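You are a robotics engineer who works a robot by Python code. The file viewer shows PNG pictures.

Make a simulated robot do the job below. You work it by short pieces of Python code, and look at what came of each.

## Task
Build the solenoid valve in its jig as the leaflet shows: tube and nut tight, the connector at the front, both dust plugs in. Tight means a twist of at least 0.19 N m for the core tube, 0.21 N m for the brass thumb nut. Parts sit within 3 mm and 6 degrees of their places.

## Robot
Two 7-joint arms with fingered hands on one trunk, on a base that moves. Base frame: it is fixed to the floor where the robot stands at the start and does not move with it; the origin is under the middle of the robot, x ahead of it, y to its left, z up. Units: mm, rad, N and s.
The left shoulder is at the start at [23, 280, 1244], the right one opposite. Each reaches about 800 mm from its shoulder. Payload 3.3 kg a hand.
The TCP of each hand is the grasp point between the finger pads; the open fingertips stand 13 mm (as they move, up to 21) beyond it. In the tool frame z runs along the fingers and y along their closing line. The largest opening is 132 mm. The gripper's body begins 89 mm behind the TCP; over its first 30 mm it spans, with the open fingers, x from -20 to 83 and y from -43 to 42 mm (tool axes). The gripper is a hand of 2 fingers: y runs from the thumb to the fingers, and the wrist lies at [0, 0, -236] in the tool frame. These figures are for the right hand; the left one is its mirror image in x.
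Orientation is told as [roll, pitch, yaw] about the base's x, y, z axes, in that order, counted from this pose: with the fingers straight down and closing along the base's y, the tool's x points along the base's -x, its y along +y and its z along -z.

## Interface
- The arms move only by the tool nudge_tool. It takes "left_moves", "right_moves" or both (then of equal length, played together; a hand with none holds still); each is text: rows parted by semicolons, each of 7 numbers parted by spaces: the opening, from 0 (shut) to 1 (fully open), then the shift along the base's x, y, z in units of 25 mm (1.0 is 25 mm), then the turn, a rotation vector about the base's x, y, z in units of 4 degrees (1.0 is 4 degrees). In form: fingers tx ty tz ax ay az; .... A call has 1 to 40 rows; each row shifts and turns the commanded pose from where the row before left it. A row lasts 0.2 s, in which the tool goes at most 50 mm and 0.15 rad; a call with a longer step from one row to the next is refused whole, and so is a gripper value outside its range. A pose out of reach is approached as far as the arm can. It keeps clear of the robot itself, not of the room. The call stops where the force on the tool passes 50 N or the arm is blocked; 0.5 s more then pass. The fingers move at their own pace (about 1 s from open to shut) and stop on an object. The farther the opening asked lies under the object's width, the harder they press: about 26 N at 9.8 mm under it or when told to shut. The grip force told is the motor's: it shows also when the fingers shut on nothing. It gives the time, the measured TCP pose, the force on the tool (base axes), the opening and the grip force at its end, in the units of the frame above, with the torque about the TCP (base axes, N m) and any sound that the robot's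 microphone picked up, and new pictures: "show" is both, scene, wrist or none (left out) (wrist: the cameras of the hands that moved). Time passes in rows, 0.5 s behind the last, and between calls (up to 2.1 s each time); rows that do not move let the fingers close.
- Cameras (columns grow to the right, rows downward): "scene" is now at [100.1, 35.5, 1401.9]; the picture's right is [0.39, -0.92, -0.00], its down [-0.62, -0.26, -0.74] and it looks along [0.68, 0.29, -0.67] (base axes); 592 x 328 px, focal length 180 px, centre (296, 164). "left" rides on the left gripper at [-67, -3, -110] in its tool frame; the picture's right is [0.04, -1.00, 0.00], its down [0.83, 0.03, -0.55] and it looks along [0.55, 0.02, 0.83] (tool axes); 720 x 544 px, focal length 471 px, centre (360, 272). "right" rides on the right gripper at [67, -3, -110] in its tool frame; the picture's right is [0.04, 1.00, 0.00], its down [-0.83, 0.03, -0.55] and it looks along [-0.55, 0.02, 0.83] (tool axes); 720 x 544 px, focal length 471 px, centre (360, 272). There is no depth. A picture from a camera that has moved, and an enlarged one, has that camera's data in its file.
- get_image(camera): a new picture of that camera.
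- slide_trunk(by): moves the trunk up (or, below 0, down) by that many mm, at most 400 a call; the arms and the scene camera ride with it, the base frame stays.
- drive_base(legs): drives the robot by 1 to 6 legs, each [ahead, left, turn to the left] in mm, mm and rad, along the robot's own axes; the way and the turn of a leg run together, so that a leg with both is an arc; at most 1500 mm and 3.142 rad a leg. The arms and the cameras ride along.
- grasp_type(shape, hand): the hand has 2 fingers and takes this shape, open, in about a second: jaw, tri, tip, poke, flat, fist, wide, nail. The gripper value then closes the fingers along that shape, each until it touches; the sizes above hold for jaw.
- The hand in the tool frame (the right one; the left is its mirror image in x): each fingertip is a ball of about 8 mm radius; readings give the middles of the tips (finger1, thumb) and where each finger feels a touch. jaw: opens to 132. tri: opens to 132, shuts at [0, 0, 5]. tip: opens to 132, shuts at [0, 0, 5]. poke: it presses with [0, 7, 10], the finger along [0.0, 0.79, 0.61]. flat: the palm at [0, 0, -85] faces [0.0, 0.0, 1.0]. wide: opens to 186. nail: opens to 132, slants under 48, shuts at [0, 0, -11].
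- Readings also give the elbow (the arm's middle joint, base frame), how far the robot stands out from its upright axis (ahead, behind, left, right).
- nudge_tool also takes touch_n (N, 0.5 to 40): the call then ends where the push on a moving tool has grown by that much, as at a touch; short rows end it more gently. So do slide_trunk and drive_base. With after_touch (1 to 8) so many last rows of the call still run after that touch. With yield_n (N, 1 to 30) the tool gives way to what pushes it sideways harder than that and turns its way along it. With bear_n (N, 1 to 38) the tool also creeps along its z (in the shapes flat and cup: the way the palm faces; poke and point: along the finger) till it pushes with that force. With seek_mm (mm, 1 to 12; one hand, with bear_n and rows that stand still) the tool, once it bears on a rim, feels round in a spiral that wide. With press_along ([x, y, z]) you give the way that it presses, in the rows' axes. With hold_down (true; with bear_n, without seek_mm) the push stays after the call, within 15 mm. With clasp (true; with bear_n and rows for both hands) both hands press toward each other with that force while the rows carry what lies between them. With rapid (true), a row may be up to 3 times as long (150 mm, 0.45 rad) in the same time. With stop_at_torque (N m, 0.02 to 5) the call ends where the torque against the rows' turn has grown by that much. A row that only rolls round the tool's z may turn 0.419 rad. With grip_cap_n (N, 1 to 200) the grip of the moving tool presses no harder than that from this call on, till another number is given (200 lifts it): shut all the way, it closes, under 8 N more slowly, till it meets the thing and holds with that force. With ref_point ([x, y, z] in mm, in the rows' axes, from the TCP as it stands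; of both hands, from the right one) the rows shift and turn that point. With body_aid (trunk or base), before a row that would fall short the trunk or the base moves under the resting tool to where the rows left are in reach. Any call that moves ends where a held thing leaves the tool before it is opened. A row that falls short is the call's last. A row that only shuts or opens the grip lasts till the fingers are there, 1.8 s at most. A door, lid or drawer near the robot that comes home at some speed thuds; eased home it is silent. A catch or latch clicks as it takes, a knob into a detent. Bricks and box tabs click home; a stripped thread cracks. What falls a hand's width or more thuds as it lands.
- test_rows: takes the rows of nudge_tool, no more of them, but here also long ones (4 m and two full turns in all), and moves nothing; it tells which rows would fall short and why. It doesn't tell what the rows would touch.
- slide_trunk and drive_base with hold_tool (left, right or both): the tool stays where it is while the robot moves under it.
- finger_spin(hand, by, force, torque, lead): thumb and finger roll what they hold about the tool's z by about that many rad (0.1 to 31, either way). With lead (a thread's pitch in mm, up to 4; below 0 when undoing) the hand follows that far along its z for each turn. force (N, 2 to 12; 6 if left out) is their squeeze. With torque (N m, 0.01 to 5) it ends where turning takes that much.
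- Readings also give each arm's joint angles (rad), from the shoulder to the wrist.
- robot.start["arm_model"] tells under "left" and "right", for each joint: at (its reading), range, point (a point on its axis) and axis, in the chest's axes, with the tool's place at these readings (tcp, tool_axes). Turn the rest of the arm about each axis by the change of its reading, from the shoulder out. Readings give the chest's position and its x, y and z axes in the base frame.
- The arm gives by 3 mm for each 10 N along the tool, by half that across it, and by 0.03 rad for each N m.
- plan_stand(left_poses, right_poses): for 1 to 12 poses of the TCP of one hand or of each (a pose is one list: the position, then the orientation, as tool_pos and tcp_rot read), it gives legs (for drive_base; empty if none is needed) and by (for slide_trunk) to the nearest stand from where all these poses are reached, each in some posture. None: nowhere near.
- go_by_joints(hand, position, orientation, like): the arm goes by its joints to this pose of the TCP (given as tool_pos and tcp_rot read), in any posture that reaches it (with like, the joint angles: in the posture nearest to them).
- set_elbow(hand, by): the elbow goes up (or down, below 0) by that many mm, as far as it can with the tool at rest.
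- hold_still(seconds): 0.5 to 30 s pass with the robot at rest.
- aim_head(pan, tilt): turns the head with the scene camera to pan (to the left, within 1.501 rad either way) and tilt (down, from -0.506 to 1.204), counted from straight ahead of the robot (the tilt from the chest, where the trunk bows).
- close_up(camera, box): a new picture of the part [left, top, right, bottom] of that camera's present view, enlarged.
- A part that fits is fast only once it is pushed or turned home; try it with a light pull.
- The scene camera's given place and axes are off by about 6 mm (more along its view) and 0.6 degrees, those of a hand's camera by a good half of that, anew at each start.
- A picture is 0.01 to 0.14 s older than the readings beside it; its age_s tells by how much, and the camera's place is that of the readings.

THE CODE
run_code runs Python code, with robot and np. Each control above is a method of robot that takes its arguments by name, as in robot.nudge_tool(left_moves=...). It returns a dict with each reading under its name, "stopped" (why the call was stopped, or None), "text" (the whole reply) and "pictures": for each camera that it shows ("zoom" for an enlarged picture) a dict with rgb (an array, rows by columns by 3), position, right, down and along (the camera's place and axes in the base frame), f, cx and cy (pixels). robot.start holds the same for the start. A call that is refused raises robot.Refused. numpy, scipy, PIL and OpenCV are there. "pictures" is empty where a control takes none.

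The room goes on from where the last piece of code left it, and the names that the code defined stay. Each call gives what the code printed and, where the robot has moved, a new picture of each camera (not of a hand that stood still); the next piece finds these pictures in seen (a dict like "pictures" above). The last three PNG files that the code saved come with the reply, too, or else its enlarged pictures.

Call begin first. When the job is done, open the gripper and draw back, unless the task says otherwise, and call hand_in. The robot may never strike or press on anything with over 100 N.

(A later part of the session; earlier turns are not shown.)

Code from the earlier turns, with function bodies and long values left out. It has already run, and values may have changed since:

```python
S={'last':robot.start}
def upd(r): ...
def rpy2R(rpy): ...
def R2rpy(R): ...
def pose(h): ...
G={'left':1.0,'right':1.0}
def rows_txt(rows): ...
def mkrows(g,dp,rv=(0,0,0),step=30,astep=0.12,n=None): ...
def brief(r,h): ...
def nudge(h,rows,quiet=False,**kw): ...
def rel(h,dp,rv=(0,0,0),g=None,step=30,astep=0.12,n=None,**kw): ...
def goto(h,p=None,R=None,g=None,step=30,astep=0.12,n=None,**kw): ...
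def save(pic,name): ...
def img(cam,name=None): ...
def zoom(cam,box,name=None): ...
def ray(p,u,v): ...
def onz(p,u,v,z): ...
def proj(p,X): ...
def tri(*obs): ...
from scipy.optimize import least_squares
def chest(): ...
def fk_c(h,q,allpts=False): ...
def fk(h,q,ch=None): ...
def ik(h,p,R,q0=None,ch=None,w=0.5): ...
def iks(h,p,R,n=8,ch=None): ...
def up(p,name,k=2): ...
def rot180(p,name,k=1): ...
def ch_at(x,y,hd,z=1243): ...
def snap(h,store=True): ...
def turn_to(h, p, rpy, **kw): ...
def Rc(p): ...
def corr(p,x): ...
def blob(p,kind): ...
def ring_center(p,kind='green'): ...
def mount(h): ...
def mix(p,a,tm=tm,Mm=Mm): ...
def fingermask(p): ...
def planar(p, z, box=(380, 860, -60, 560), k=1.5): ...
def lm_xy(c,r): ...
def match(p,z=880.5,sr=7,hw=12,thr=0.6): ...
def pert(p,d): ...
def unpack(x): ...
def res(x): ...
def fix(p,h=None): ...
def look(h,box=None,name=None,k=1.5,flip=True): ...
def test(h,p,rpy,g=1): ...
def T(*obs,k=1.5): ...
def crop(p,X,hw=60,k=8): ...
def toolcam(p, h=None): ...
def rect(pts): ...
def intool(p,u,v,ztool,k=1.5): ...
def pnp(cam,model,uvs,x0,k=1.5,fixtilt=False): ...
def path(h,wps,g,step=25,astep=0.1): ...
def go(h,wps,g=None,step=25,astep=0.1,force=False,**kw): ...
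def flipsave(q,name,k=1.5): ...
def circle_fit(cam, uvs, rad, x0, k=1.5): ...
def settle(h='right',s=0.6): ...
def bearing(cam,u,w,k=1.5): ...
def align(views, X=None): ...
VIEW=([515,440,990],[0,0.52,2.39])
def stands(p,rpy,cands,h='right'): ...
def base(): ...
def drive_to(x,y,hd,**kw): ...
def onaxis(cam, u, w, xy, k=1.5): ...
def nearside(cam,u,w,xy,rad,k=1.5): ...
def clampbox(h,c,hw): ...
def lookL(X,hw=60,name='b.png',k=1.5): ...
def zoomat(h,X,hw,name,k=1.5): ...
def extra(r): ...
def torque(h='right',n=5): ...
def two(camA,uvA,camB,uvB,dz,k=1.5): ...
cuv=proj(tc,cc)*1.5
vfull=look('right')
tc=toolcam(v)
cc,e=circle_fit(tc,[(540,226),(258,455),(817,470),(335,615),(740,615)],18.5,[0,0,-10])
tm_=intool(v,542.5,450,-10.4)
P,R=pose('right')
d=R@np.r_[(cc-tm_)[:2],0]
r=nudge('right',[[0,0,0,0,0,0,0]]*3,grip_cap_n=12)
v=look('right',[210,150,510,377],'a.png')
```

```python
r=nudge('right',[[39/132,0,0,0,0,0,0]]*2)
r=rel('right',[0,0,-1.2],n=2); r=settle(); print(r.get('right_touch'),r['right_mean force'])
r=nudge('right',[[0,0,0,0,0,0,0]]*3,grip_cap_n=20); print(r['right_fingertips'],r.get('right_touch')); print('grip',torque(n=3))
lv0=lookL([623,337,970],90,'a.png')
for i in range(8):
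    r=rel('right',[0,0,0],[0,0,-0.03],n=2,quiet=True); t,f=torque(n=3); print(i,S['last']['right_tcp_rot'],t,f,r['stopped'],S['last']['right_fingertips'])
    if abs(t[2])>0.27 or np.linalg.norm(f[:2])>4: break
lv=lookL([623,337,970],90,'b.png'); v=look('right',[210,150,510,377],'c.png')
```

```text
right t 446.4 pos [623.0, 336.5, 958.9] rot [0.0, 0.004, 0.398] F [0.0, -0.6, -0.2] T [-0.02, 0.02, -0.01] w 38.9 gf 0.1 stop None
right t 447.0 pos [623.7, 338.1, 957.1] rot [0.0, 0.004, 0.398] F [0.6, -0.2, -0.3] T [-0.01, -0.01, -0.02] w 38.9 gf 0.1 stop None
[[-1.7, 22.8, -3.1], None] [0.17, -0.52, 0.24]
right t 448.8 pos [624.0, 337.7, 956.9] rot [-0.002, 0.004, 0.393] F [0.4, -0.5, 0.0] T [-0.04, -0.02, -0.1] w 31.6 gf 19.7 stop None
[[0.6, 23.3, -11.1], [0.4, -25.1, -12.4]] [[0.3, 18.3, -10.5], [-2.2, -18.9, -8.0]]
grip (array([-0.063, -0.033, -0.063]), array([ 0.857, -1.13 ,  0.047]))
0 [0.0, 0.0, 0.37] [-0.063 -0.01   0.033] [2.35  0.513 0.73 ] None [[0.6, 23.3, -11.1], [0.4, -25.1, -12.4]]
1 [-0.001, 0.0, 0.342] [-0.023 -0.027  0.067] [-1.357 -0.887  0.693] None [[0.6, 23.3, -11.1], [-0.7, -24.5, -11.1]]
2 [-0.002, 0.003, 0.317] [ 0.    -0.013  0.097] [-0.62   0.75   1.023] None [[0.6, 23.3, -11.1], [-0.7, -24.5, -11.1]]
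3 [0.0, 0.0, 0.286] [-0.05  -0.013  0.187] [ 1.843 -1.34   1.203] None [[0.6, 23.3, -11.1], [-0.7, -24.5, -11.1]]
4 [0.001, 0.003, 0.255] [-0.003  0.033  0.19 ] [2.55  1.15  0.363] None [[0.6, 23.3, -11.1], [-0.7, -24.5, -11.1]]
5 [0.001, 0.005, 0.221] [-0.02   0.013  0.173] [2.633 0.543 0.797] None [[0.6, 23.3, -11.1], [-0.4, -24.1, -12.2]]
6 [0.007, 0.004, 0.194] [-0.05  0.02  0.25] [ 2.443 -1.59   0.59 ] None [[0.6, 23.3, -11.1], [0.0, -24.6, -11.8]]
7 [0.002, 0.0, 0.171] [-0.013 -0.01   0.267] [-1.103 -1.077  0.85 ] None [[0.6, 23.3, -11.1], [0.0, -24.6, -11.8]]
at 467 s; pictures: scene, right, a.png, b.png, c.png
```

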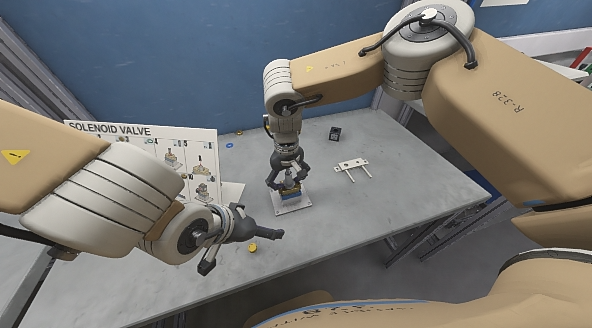

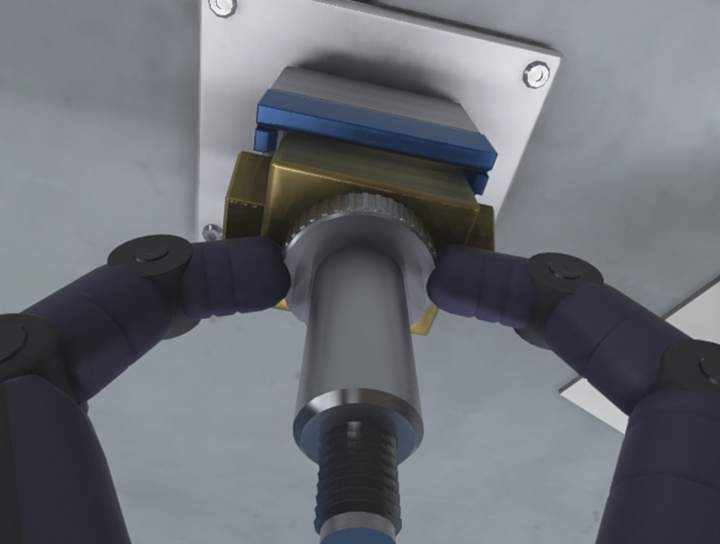

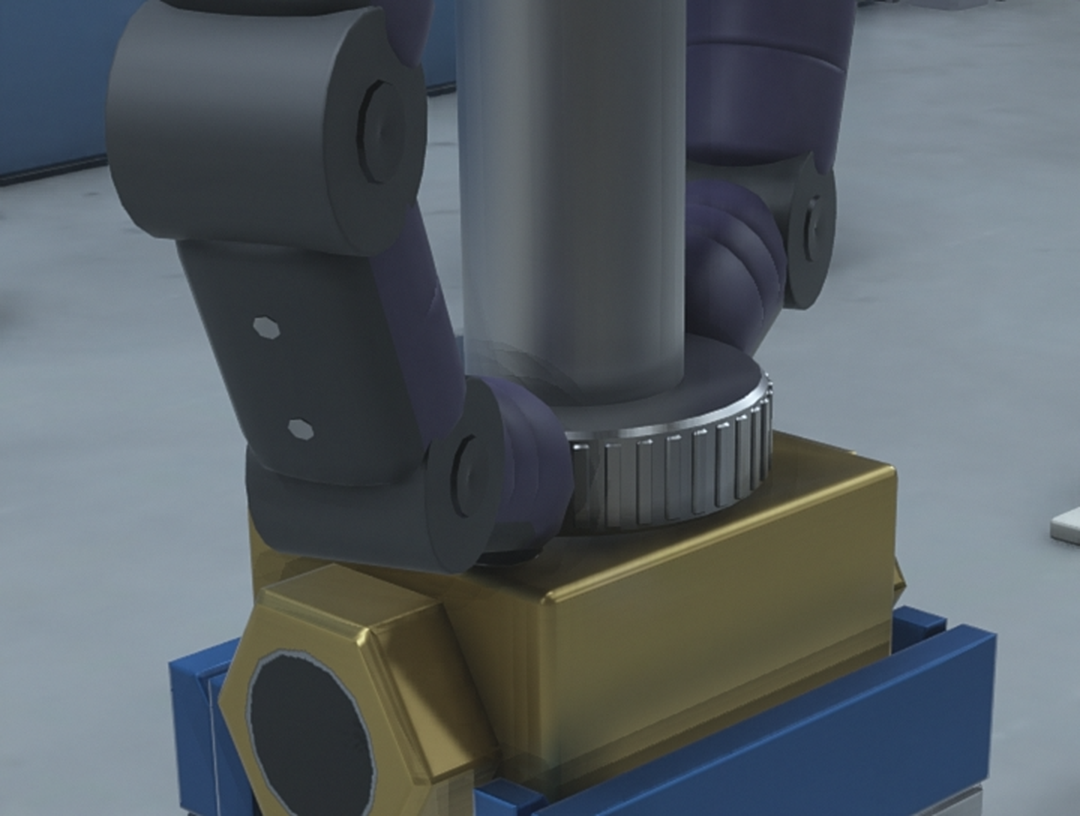

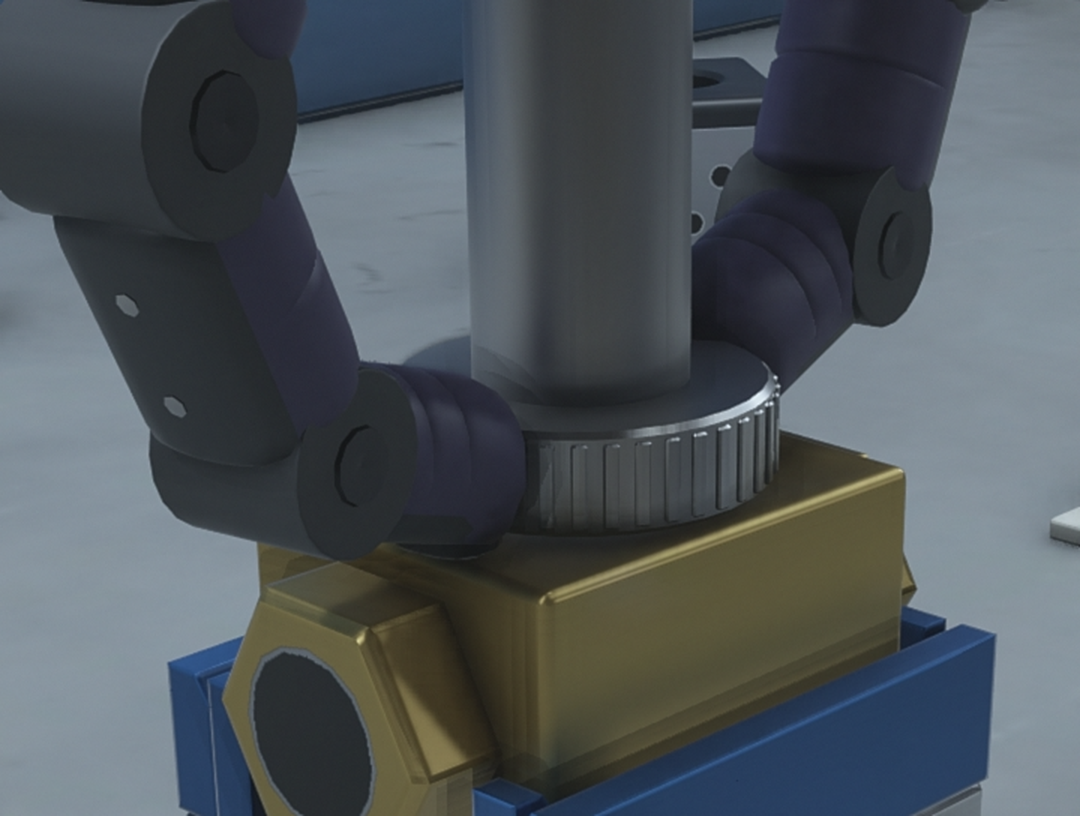

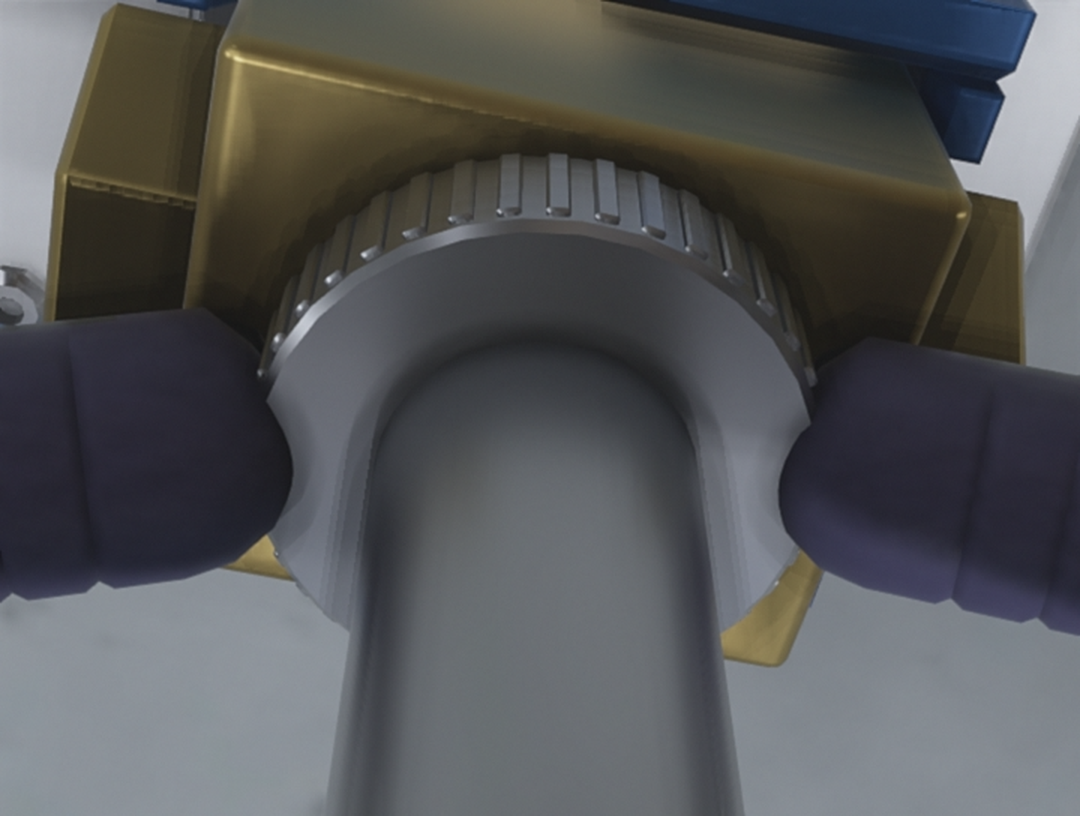

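```python
for i in range(4):
    r=rel('right',[0,0,0],[0,0,-0.025],n=2,quiet=True); t,f=torque(n=5); print(i,S['last']['right_tcp_rot'],t,f,r['stopped']); extra(r)
    v=look('right',[310,170,410,245],'c%d.png'%i,k=1)
    if abs(t[2])>0.295 or np.linalg.norm(f[:2])>4: break
lv=lookL([623,337,970],90,'b.png')
```

```text
0 [0.002, 0.001, 0.143] [-0.014  0.03   0.282] [ 1.956 -1.618  1.136] None
["right joints allow a turn about the tool's z of: [1.92, -4.538]"]
1 [0.006, 0.003, 0.121] [-0.002  0.01   0.282] [ 1.77  -1.888  1.228] None
["right joints allow a turn about the tool's z of: [1.745, -4.538]"]
2 [0.003, 0.003, 0.092] [-0.012  0.012  0.308] [ 2.504 -1.402 -0.152] None
["right joints allow a turn about the tool's z of: [1.745, -4.538]"]
at 477 s; pictures: scene, right, c1.png, c2.png, b.png
```

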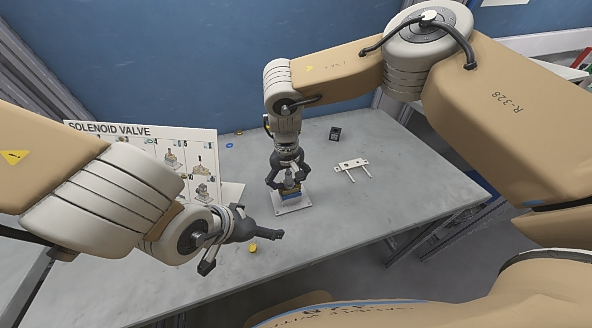

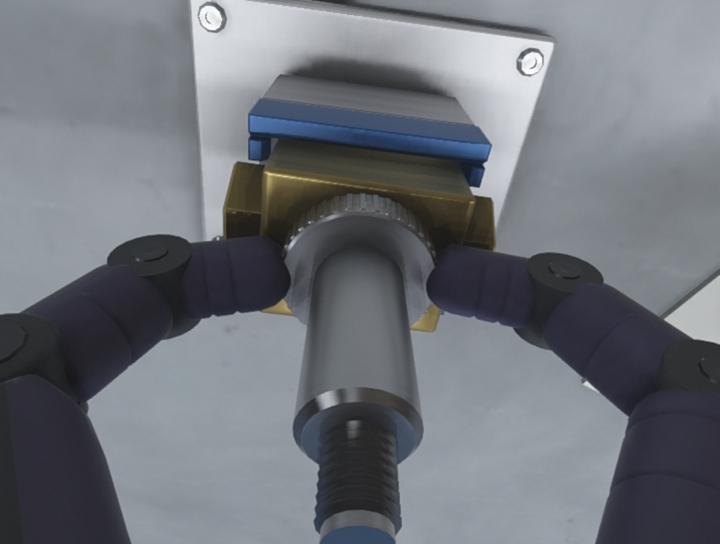

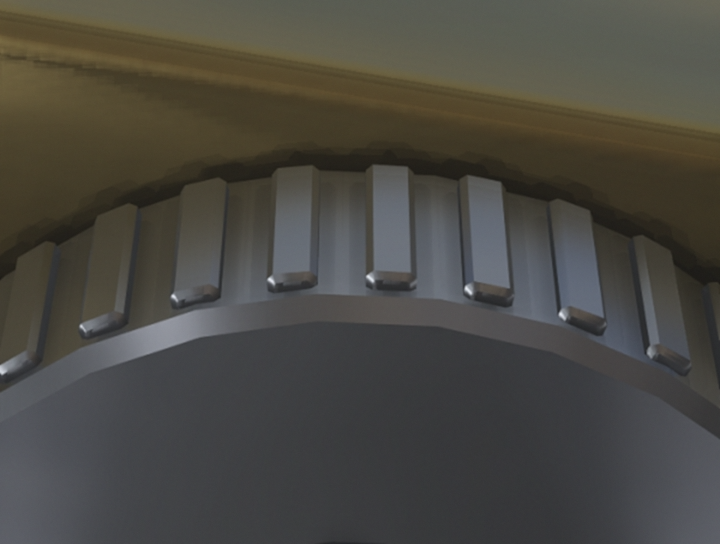

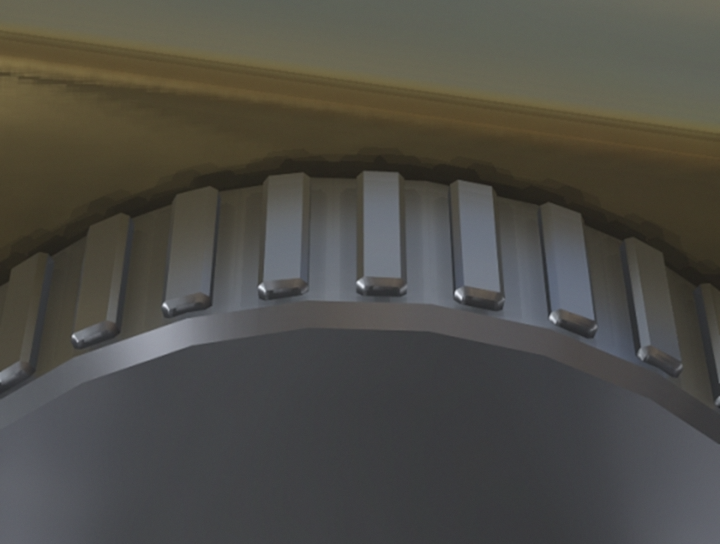

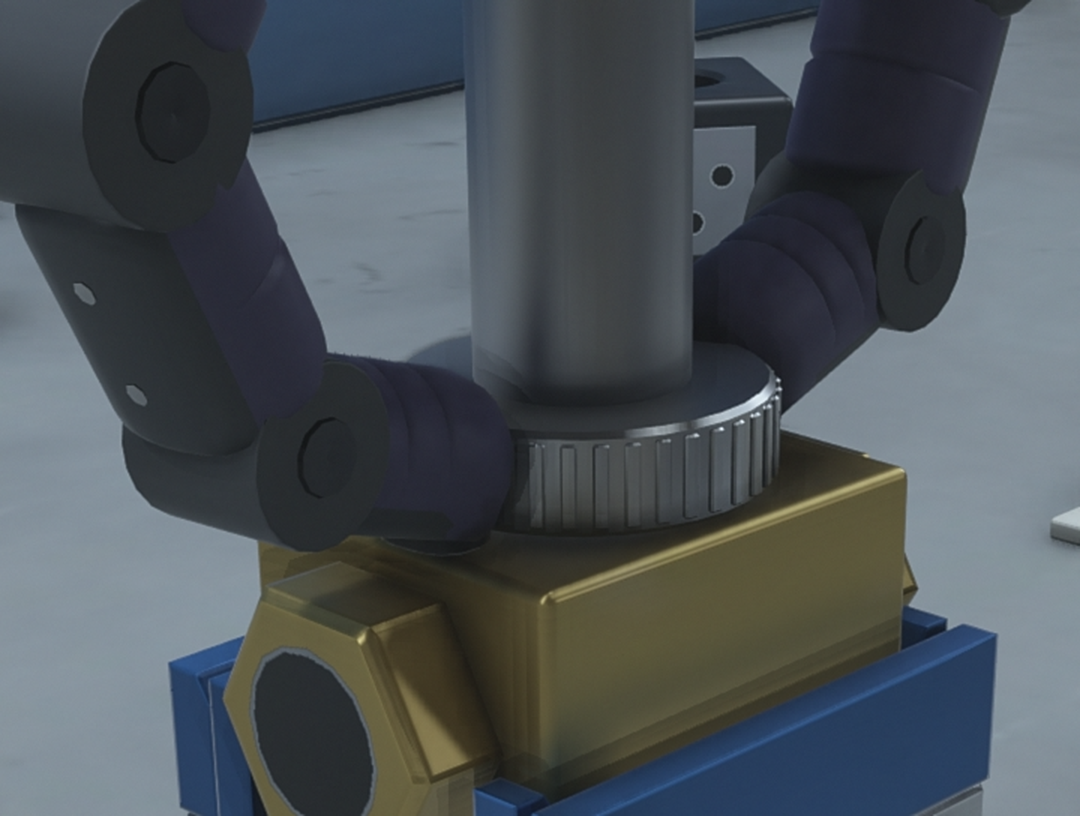

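```python
r=rel('right',[0,0,0.5],[0,0,0.03],n=2)
r=nudge('right',[[46/132,0,0,0,0,0,0]]*3)
r=rel('right',[0,0,10],step=3)
r=rel('right',[0,0,90],step=12); settle()
lv=lookL([623,337,990],130,'b.png'); v=look('right',[240,60,480,241],'a.png')
```

```text
right t 478.0 pos [622.9, 337.4, 956.0] rot [0.0, 0.001, 0.118] F [-0.8, -1.0, -0.3] T [-0.02, 0.06, 0.11] w 29.4 gf 20.3 stop None
right t 480.1 pos [622.4, 337.5, 956.3] rot [0.0, -0.001, 0.114] F [-0.5, 0.6, 0.7] T [0.0, 0.0, 0.01] w 47.4 gf 0.1 stop None
right t 481.4 pos [621.9, 338.0, 966.7] rot [0.0, -0.001, 0.112] F [0.0, 0.5, -0.3] T [0.01, 0.03, 0.0] w 47.4 gf 0.1 stop None
right t 483.4 pos [622.7, 337.4, 1057.6] rot [0.0, -0.001, 0.114] F [-0.4, -0.3, 0.5] T [0.02, 0.01, 0.03] w 47.1 gf 0.0 stop None
at 484 s; pictures: scene, right, b.png, a.png
```

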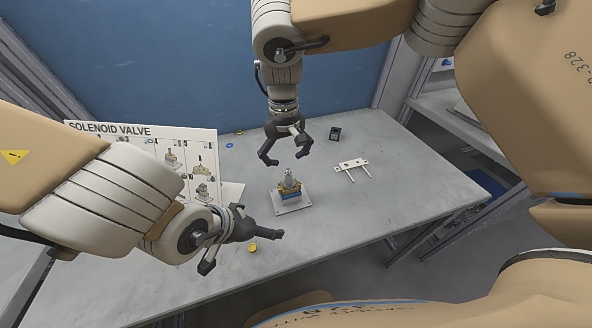

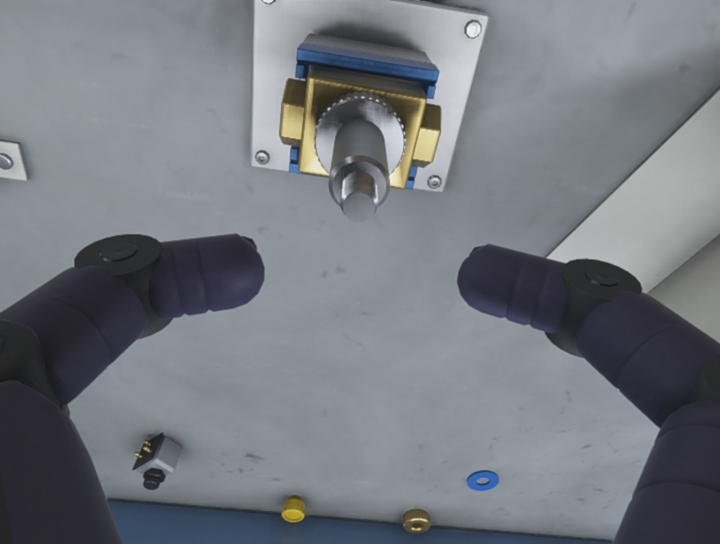

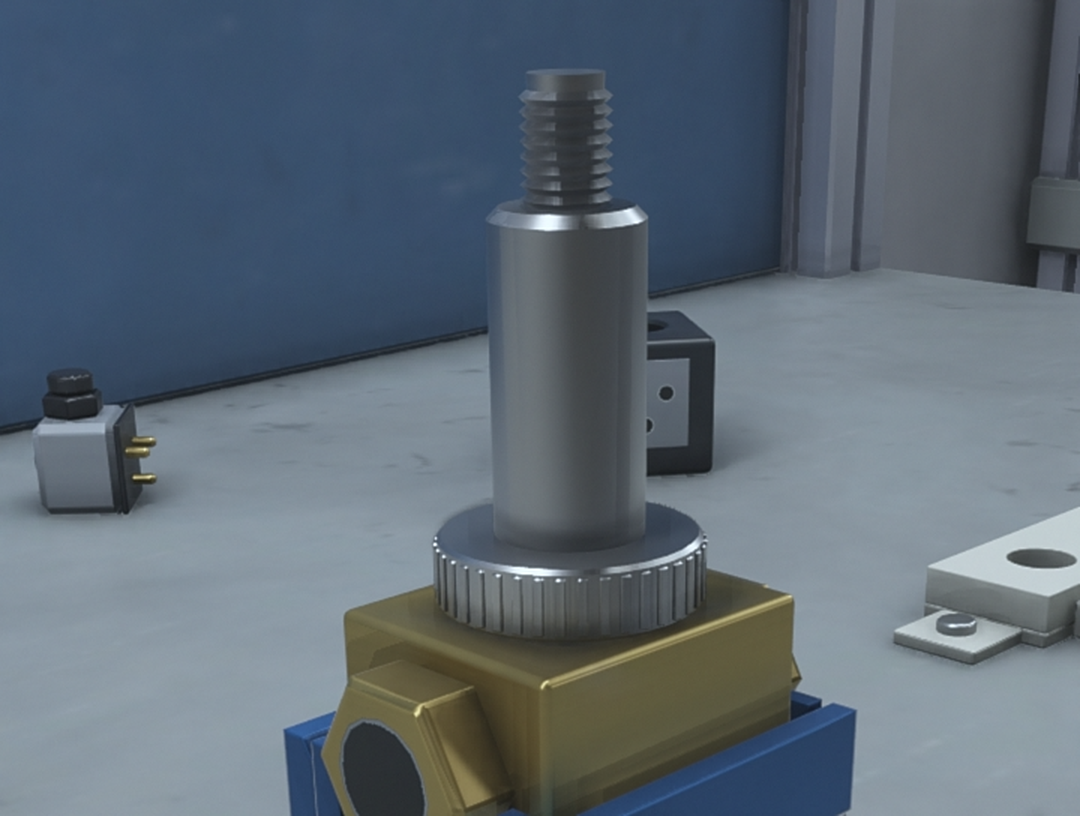

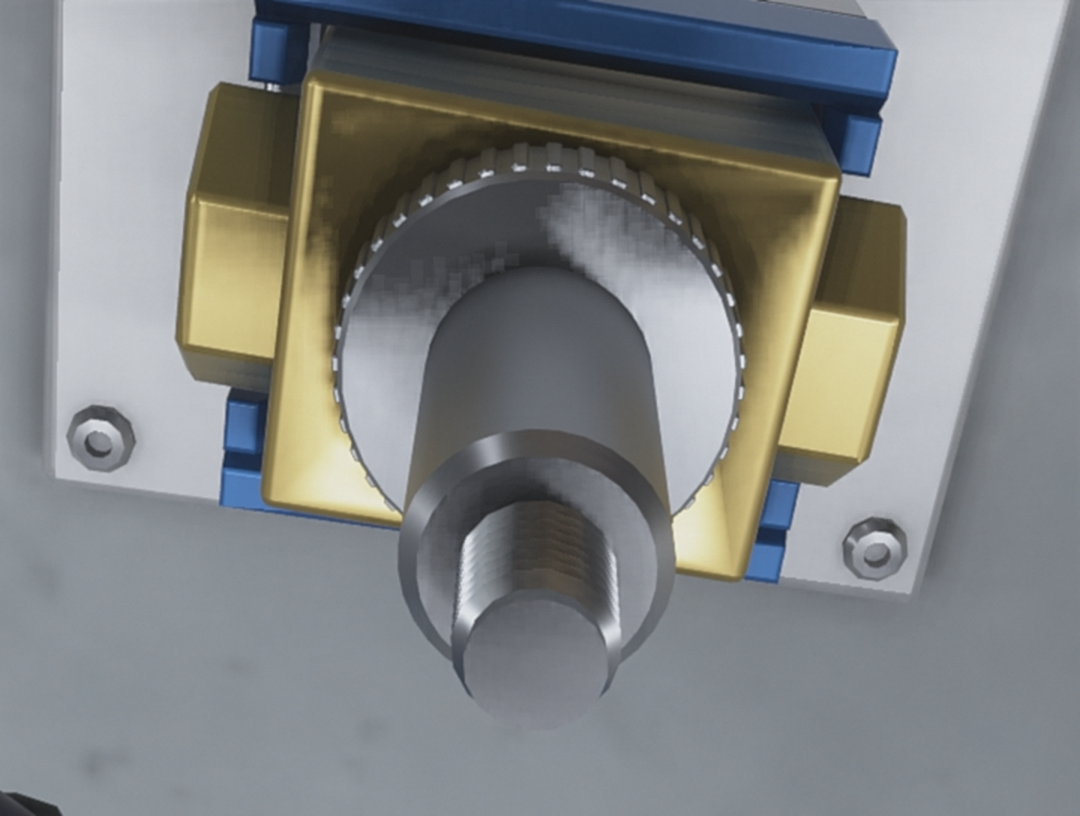

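```python
def parkL():
    return go('left',[([520,560,1090],[0,0.15,2.7]),([500,700,1160],[0,0.0,3.1])],g=0.8)
def viewL():
    return go('left',[([520,560,1090],[0,0.15,2.7]),VIEW],g=0.8)
print(rect([onz(v,u/1.5,w/1.5,960) for u,w in [(306,67),(843,171),(742,583),(262,503)]]))
r=rel('right',[0,-100,0])
r=upd(robot.grasp_type(shape='jaw',hand='right')); G['right']=1
r=go('right',[([535,-10,1045],[0,0,0])],g=0.7)
r=parkL()
r=drive_to(202,434,0.6)
r=drive_to(265,260,base()[2],touch_n=10)
r=go('right',[([800,100,1010],[0,-0.1,-0.4])],g=0.8); settle()
c1=zoomat('right',[878,50,905],110,'a.png')
r=go('right',[([840,-30,1000],[0,-0.1,0.9])],g=0.8); settle()
c2=zoomat('right',[878,50,905],110,'b.png')
```

```text
(array([622.173, 336.275, 960.   ]), (np.float64(-0.012463644108207954), np.float64(-0.020383545960043884)), [np.float64(49.9), np.float64(41.6), np.float64(49.6), np.float64(41.9)])
right t 485.4 pos [623.6, 236.9, 1057.0] rot [0.0, -0.001, 0.114] F [-0.5, -0.2, 0.3] T [0.04, 0.0, -0.04] w 47.1 gf 0.1 stop None
right t 489.6 pos [535.8, -9.3, 1043.7] rot [0.004, 0.003, 0.004] F [0.6, 0.4, 0.3] T [0.01, -0.02, 0.01] w 92.9 gf 0.0 stop None
left t 493.0 pos [501.1, 699.0, 1160.6] rot [0.002, 0.003, 3.101] F [-0.2, 0.8, -0.6] T [0.04, -0.01, 0.04] w 104.8 gf 0.1 stop None
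base [203.0, 433.7, 0.605] None L [295.4, 822.4, 1161.3] R [726.5, 259.8, 1043.5] [0.005, 0.006, 0.611]
base [264.6, 260.6, 0.604] None L [357.2, 647.4, 1160.7] R [788.6, 85.4, 1043.6] [0.006, 0.005, 0.609]
right t 502.2 pos [800.9, 100.0, 1010.1] rot [-0.001, -0.1, -0.398] F [-0.3, 0.5, 0.5] T [-0.03, -0.04, 0.03] w 105.2 gf 0.0 stop None
NOT MOVED: right hand would fall short: row 11, 12, 13 (row 11: joint 3, 5 at its end (1 is at the shoulder); short by 6.0 mm and 0.052 rad; another posture of the arm reaches the last pose; with body_aid the robot looks for a place from which the rows are in reach)
right fingertips at the last pose, as now bent (base frame): [[793.0, 7.0, 993.0], [888.0, -69.0, 994.0]]
at 503 s; pictures: scene, right, left, a.png, b.png
```

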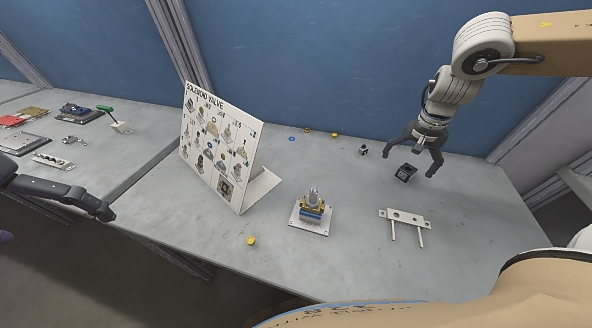

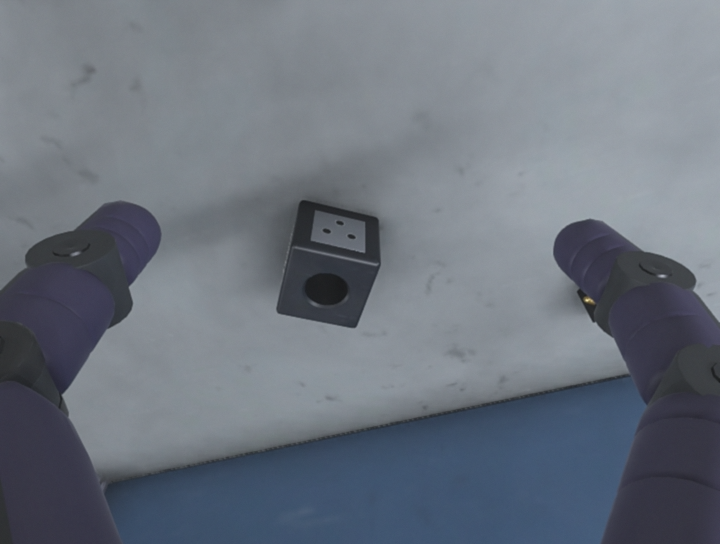

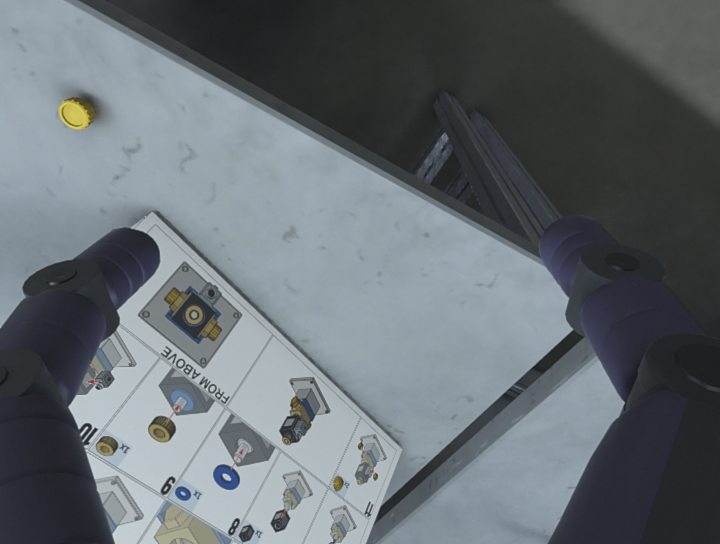

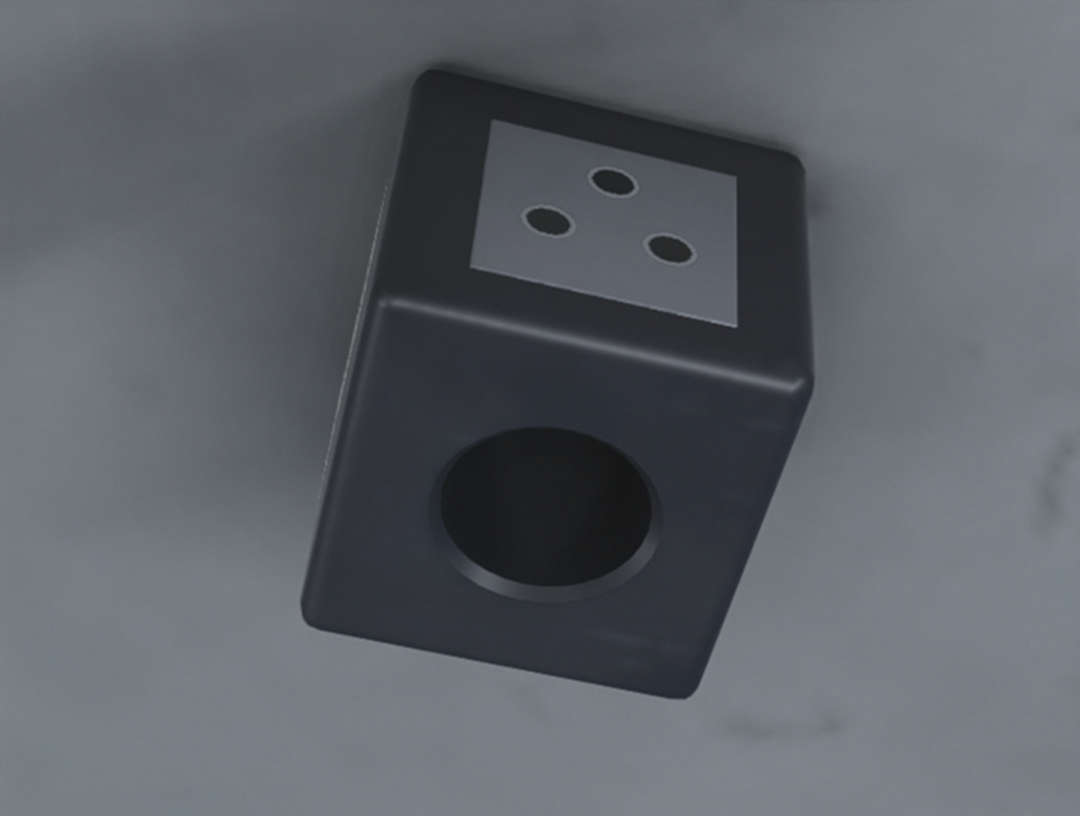

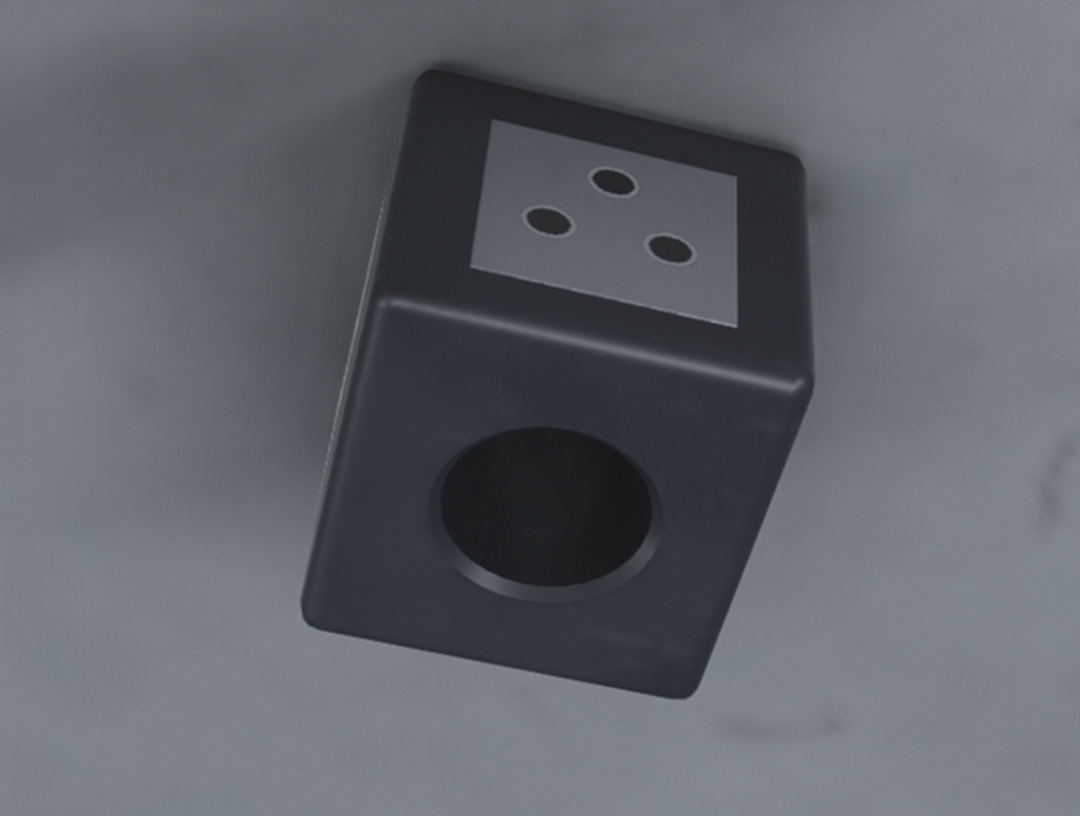

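```python
A_=onz(c1,417/1.5,65/1.5,880.5); B_=onz(c1,807/1.5,157/1.5,880.5); print(A_,B_,np.linalg.norm(A_-B_))
def onplane(cam,u,w,P0_,n,k=1.5):
    o,d=ray(cam,u/k,w/k); return o+d*((np.array(P0_)-o)@n)/(d@n)
e=(B_-A_)/np.linalg.norm(B_-A_); n=np.array([e[1],-e[0],0])
for uv in [(374,295),(816,384),(548,221),(670,249),(613,182),(492,120),(737,326)]:
    X=onplane(c1,*uv,A_,n); print(uv,X,round((X-(A_+B_)/2)@e,1))
zt_=onplane(c1,374,295,A_,n)[2]
cc,cy,ll=rect([onz(c1,u/1.5,w/1.5,zt_) for u,w in [(374,295),(816,384),(694,703),(299,624)]]); print(cc,cy,ll, onz(c1,546/1.5,513/1.5,zt_), np.linalg.norm(onz(c1,441/1.5,503/1.5,zt_-1)-onz(c1,652/1.5,510/1.5,zt_-1)))
cy=np.mean(cy)
r=go('right',[([cc[0],cc[1],965],[0,0,cy])],g=75/132); r=settle(); brief(r,'right')
v=look('right',[210,70,510,297],'a.png')
```

```text
[844.495  46.887 880.5  ] [871.293  84.414 880.5  ] 46.11260505973485
(374, 295) [844.692  47.162 924.505] -22.7
(816, 384) [871.161  84.229 923.228] 22.8
(548, 221) [854.211  60.493 905.195] -6.3
(670, 249) [861.992  71.389 905.254] 7.1
(613, 182) [858.105  65.946 894.981] 0.4
(492, 120) [849.893  54.446 888.222] -13.8
(737, 326) [866.301  77.424 916.34 ] 14.5
[876.767  52.02  924.505] (np.float64(-0.6207821605715534), np.float64(-0.6134994630650747)) [np.float64(45.2), np.float64(48.2), np.float64(45.5), np.float64(46.9)] [876.943  51.958 924.505] 22.494157688407814
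right t 504.9 pos [876.3, 49.8, 964.3] rot [0.0, 0.0, -0.616] F [0.8, 0.3, -0.1] T [-0.01, 0.0, 0.01] w 73.3 gf 0.0 stop None
right t 505.5 pos [876.6, 50.0, 964.3] rot [0.0, 0.0, -0.616] F [0.3, -0.3, 0.3] T [0.04, 0.04, 0.03] w 73.9 gf 0.0 stop None
at 506 s; pictures: scene, right, a.png
```

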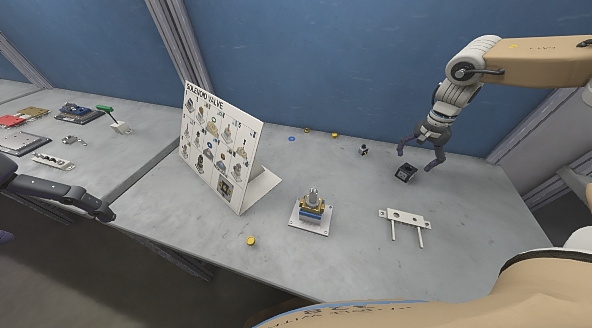

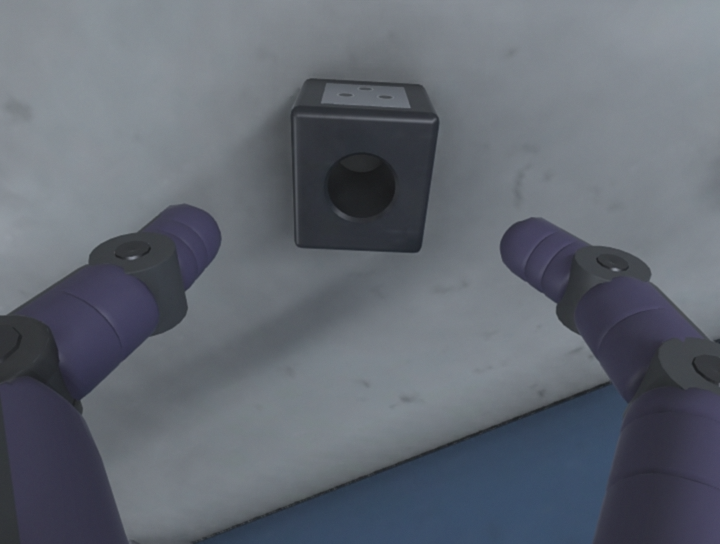

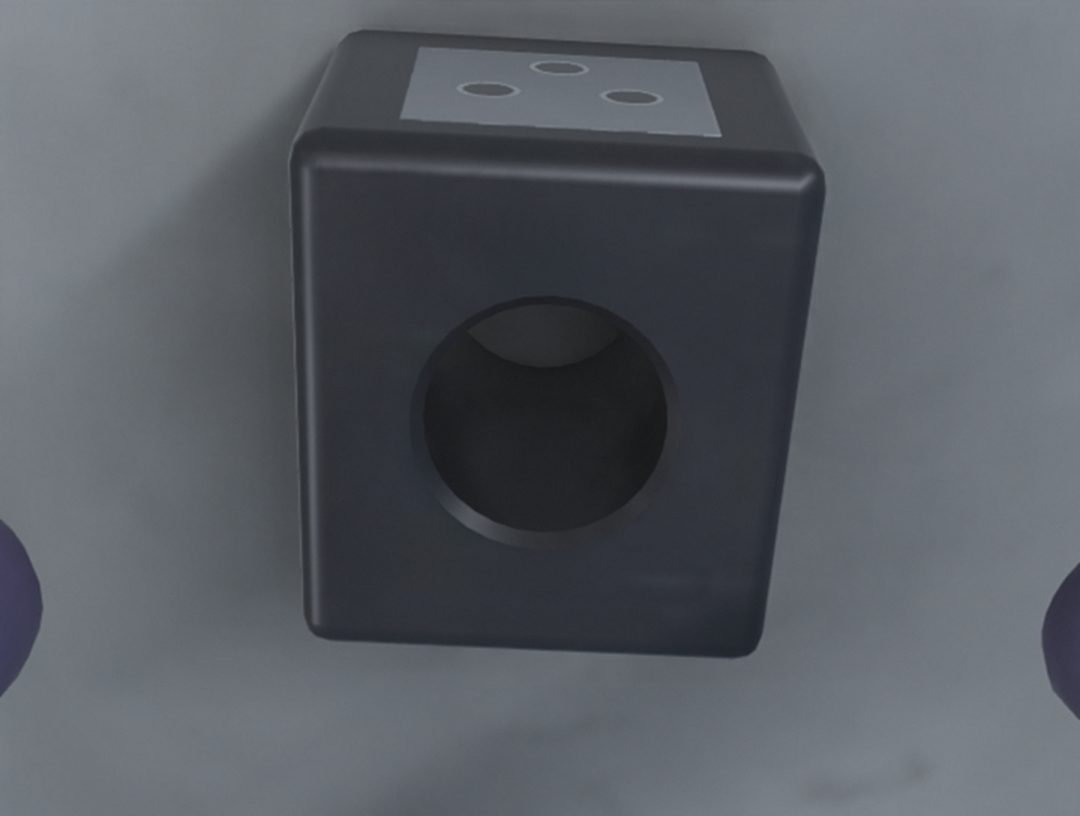

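```python
P,R=pose('right'); a=intool(v,546,422,964.3-924.2); print(a)
print(rect([intool(v,u,w,964.3-924.2) for u,w in [(289,147),(828,170),(760,661),(305,638)]]))
d=R@np.r_[(a-[0,-0.3,0])[:2],0]; print(d)
r=rel('right',[d[0],d[1],-47],step=8,touch_n=4); settle()
r=nudge('right',[[0,0,0,0,0,0,0]]*3,grip_cap_n=18); r=settle(); print(r['right_fingertips'],r.get('right_touch'),r['right_mean force'])
r=rel('right',[0,0,25],step=5); r=settle(); print(r['right_fingertips'],r.get('right_touch'),r['right_mean force'])
v=look('right',[210,130,510,357],'a.png')
```

```text
[ 1.16  -0.438 40.1  ]
(array([ 0.856, -0.491, 40.1  ]), (np.float64(-3.137897453422962), np.float64(0.0053145694611899255)), [np.float64(45.7), np.float64(48.9), np.float64(45.8), np.float64(48.2)])
[-1.027  0.558  0.   ]
right t 507.9 pos [876.0, 50.5, 917.1] rot [0.0, 0.0, -0.616] F [0.6, -0.2, 0.3] T [-0.04, 0.0, 0.01] w 73.9 gf 0.1 stop None
right t 510.3 pos [875.9, 50.4, 917.0] rot [0.0, 0.0, -0.616] F [1.2, -0.9, -0.2] T [0.0, 0.01, 0.01] w 40.5 gf 17.9 stop None
[[-0.4, 29.1, 4.7], [-0.6, -28.1, 4.1]] [[0.2, 23.1, 5.7], [-0.6, -21.9, 4.6]] [-0.15, -0.18, 0.02]
right t 512.2 pos [875.3, 52.9, 943.3] rot [0.002, 0.0, -0.616] F [-0.7, 0.5, -2.7] T [0.01, 0.01, 0.01] w 40.6 gf 17.6 stop None
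[[-0.4, 29.1, 4.7], [-0.6, -28.1, 4.1]] [[0.4, 24.0, 5.3], [-0.3, -22.0, 4.3]] [-0.21, -0.35, -3.1]
at 513 s; pictures: scene, right, a.png
```

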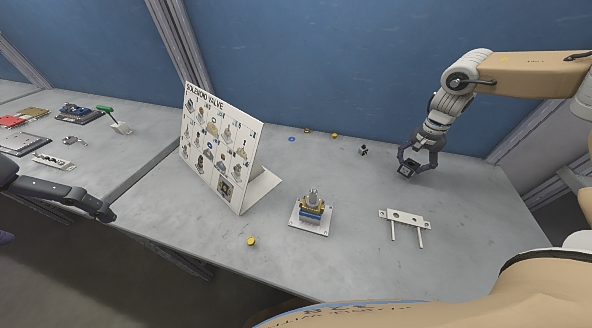

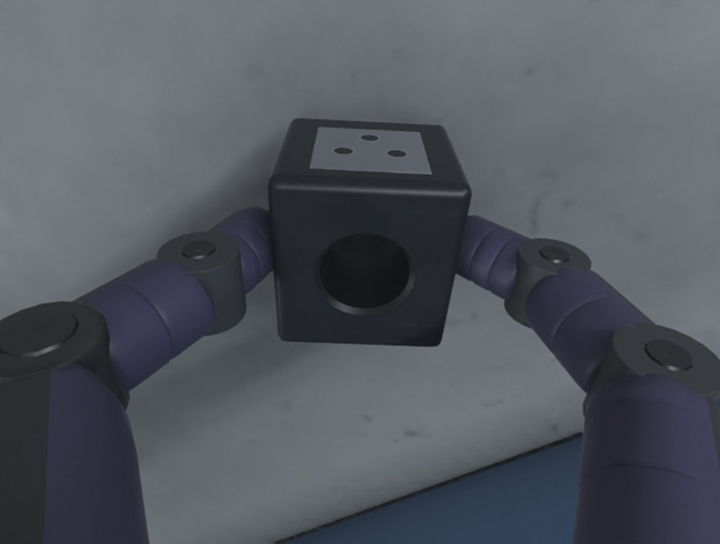

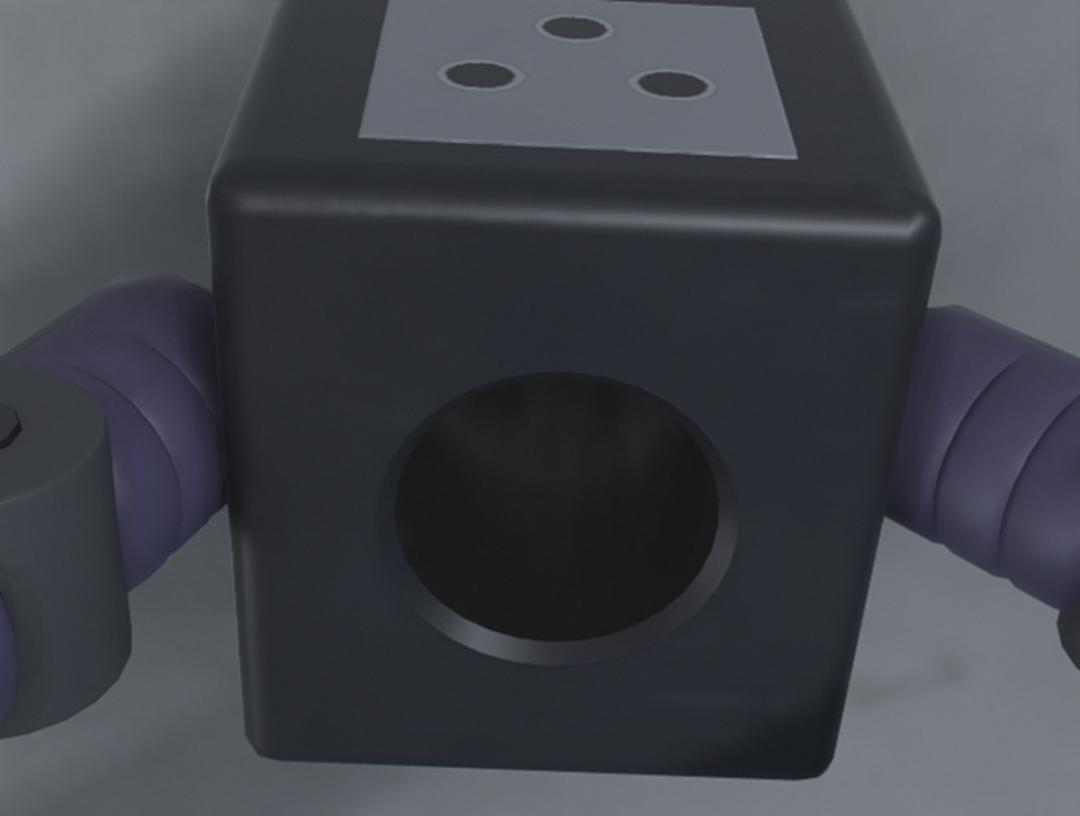

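```python
r=go('right',[([860,55,990],[0,0,-0.5]),([792,85,1040],[0,0,0.3])],step=14,astep=0.07)
r=drive_to(202,434,base()[2])
r=upd(robot.drive_base(legs=[[0,0,float(-base()[2])]])); print(base(),r['right_gripper_width'])
r=viewL()
r=go('right',[([600,150,1085],[0,0,-0.1]),([622.5,336.5,1085],[0,0,-0.005])],step=15,astep=0.07); r=settle(); brief(r,'right')
v=look('right',[210,0,510,227],'a.png')
lv=lookL([623,337,1030],110,'b.png')
```

```text
right t 516.4 pos [792.1, 84.7, 1039.8] rot [-0.001, 0.001, 0.294] F [-0.5, 0.3, -2.6] T [-0.01, 0.02, -0.03] w 40.6 gf 18.2 stop None
base [197.1, 431.0, 0.603] None L [295.3, 822.7, 1160.1] R [727.9, 257.8, 1039.7] [-0.003, 0.001, 0.292]
[203.6   436.7    -0.001] 40.6
left t 523.5 pos [514.7, 440.2, 988.7] rot [0.0, 0.52, 2.388] F [0.2, 0.9, -0.2] T [-0.01, -0.03, 0.02] w 104.8 gf 0.1 stop None
right t 529.6 pos [623.3, 338.2, 1084.5] rot [0.004, -0.003, -0.009] F [0.7, -0.7, -4.1] T [-0.02, -0.02, 0.01] w 40.8 gf 17.5 stop None
right t 530.2 pos [623.8, 337.7, 1084.5] rot [0.004, -0.003, -0.009] F [-0.2, 0.2, -2.8] T [0.0, 0.01, -0.01] w 40.8 gf 17.9 stop None
at 530 s; pictures: scene, right, left, a.png, b.png
```

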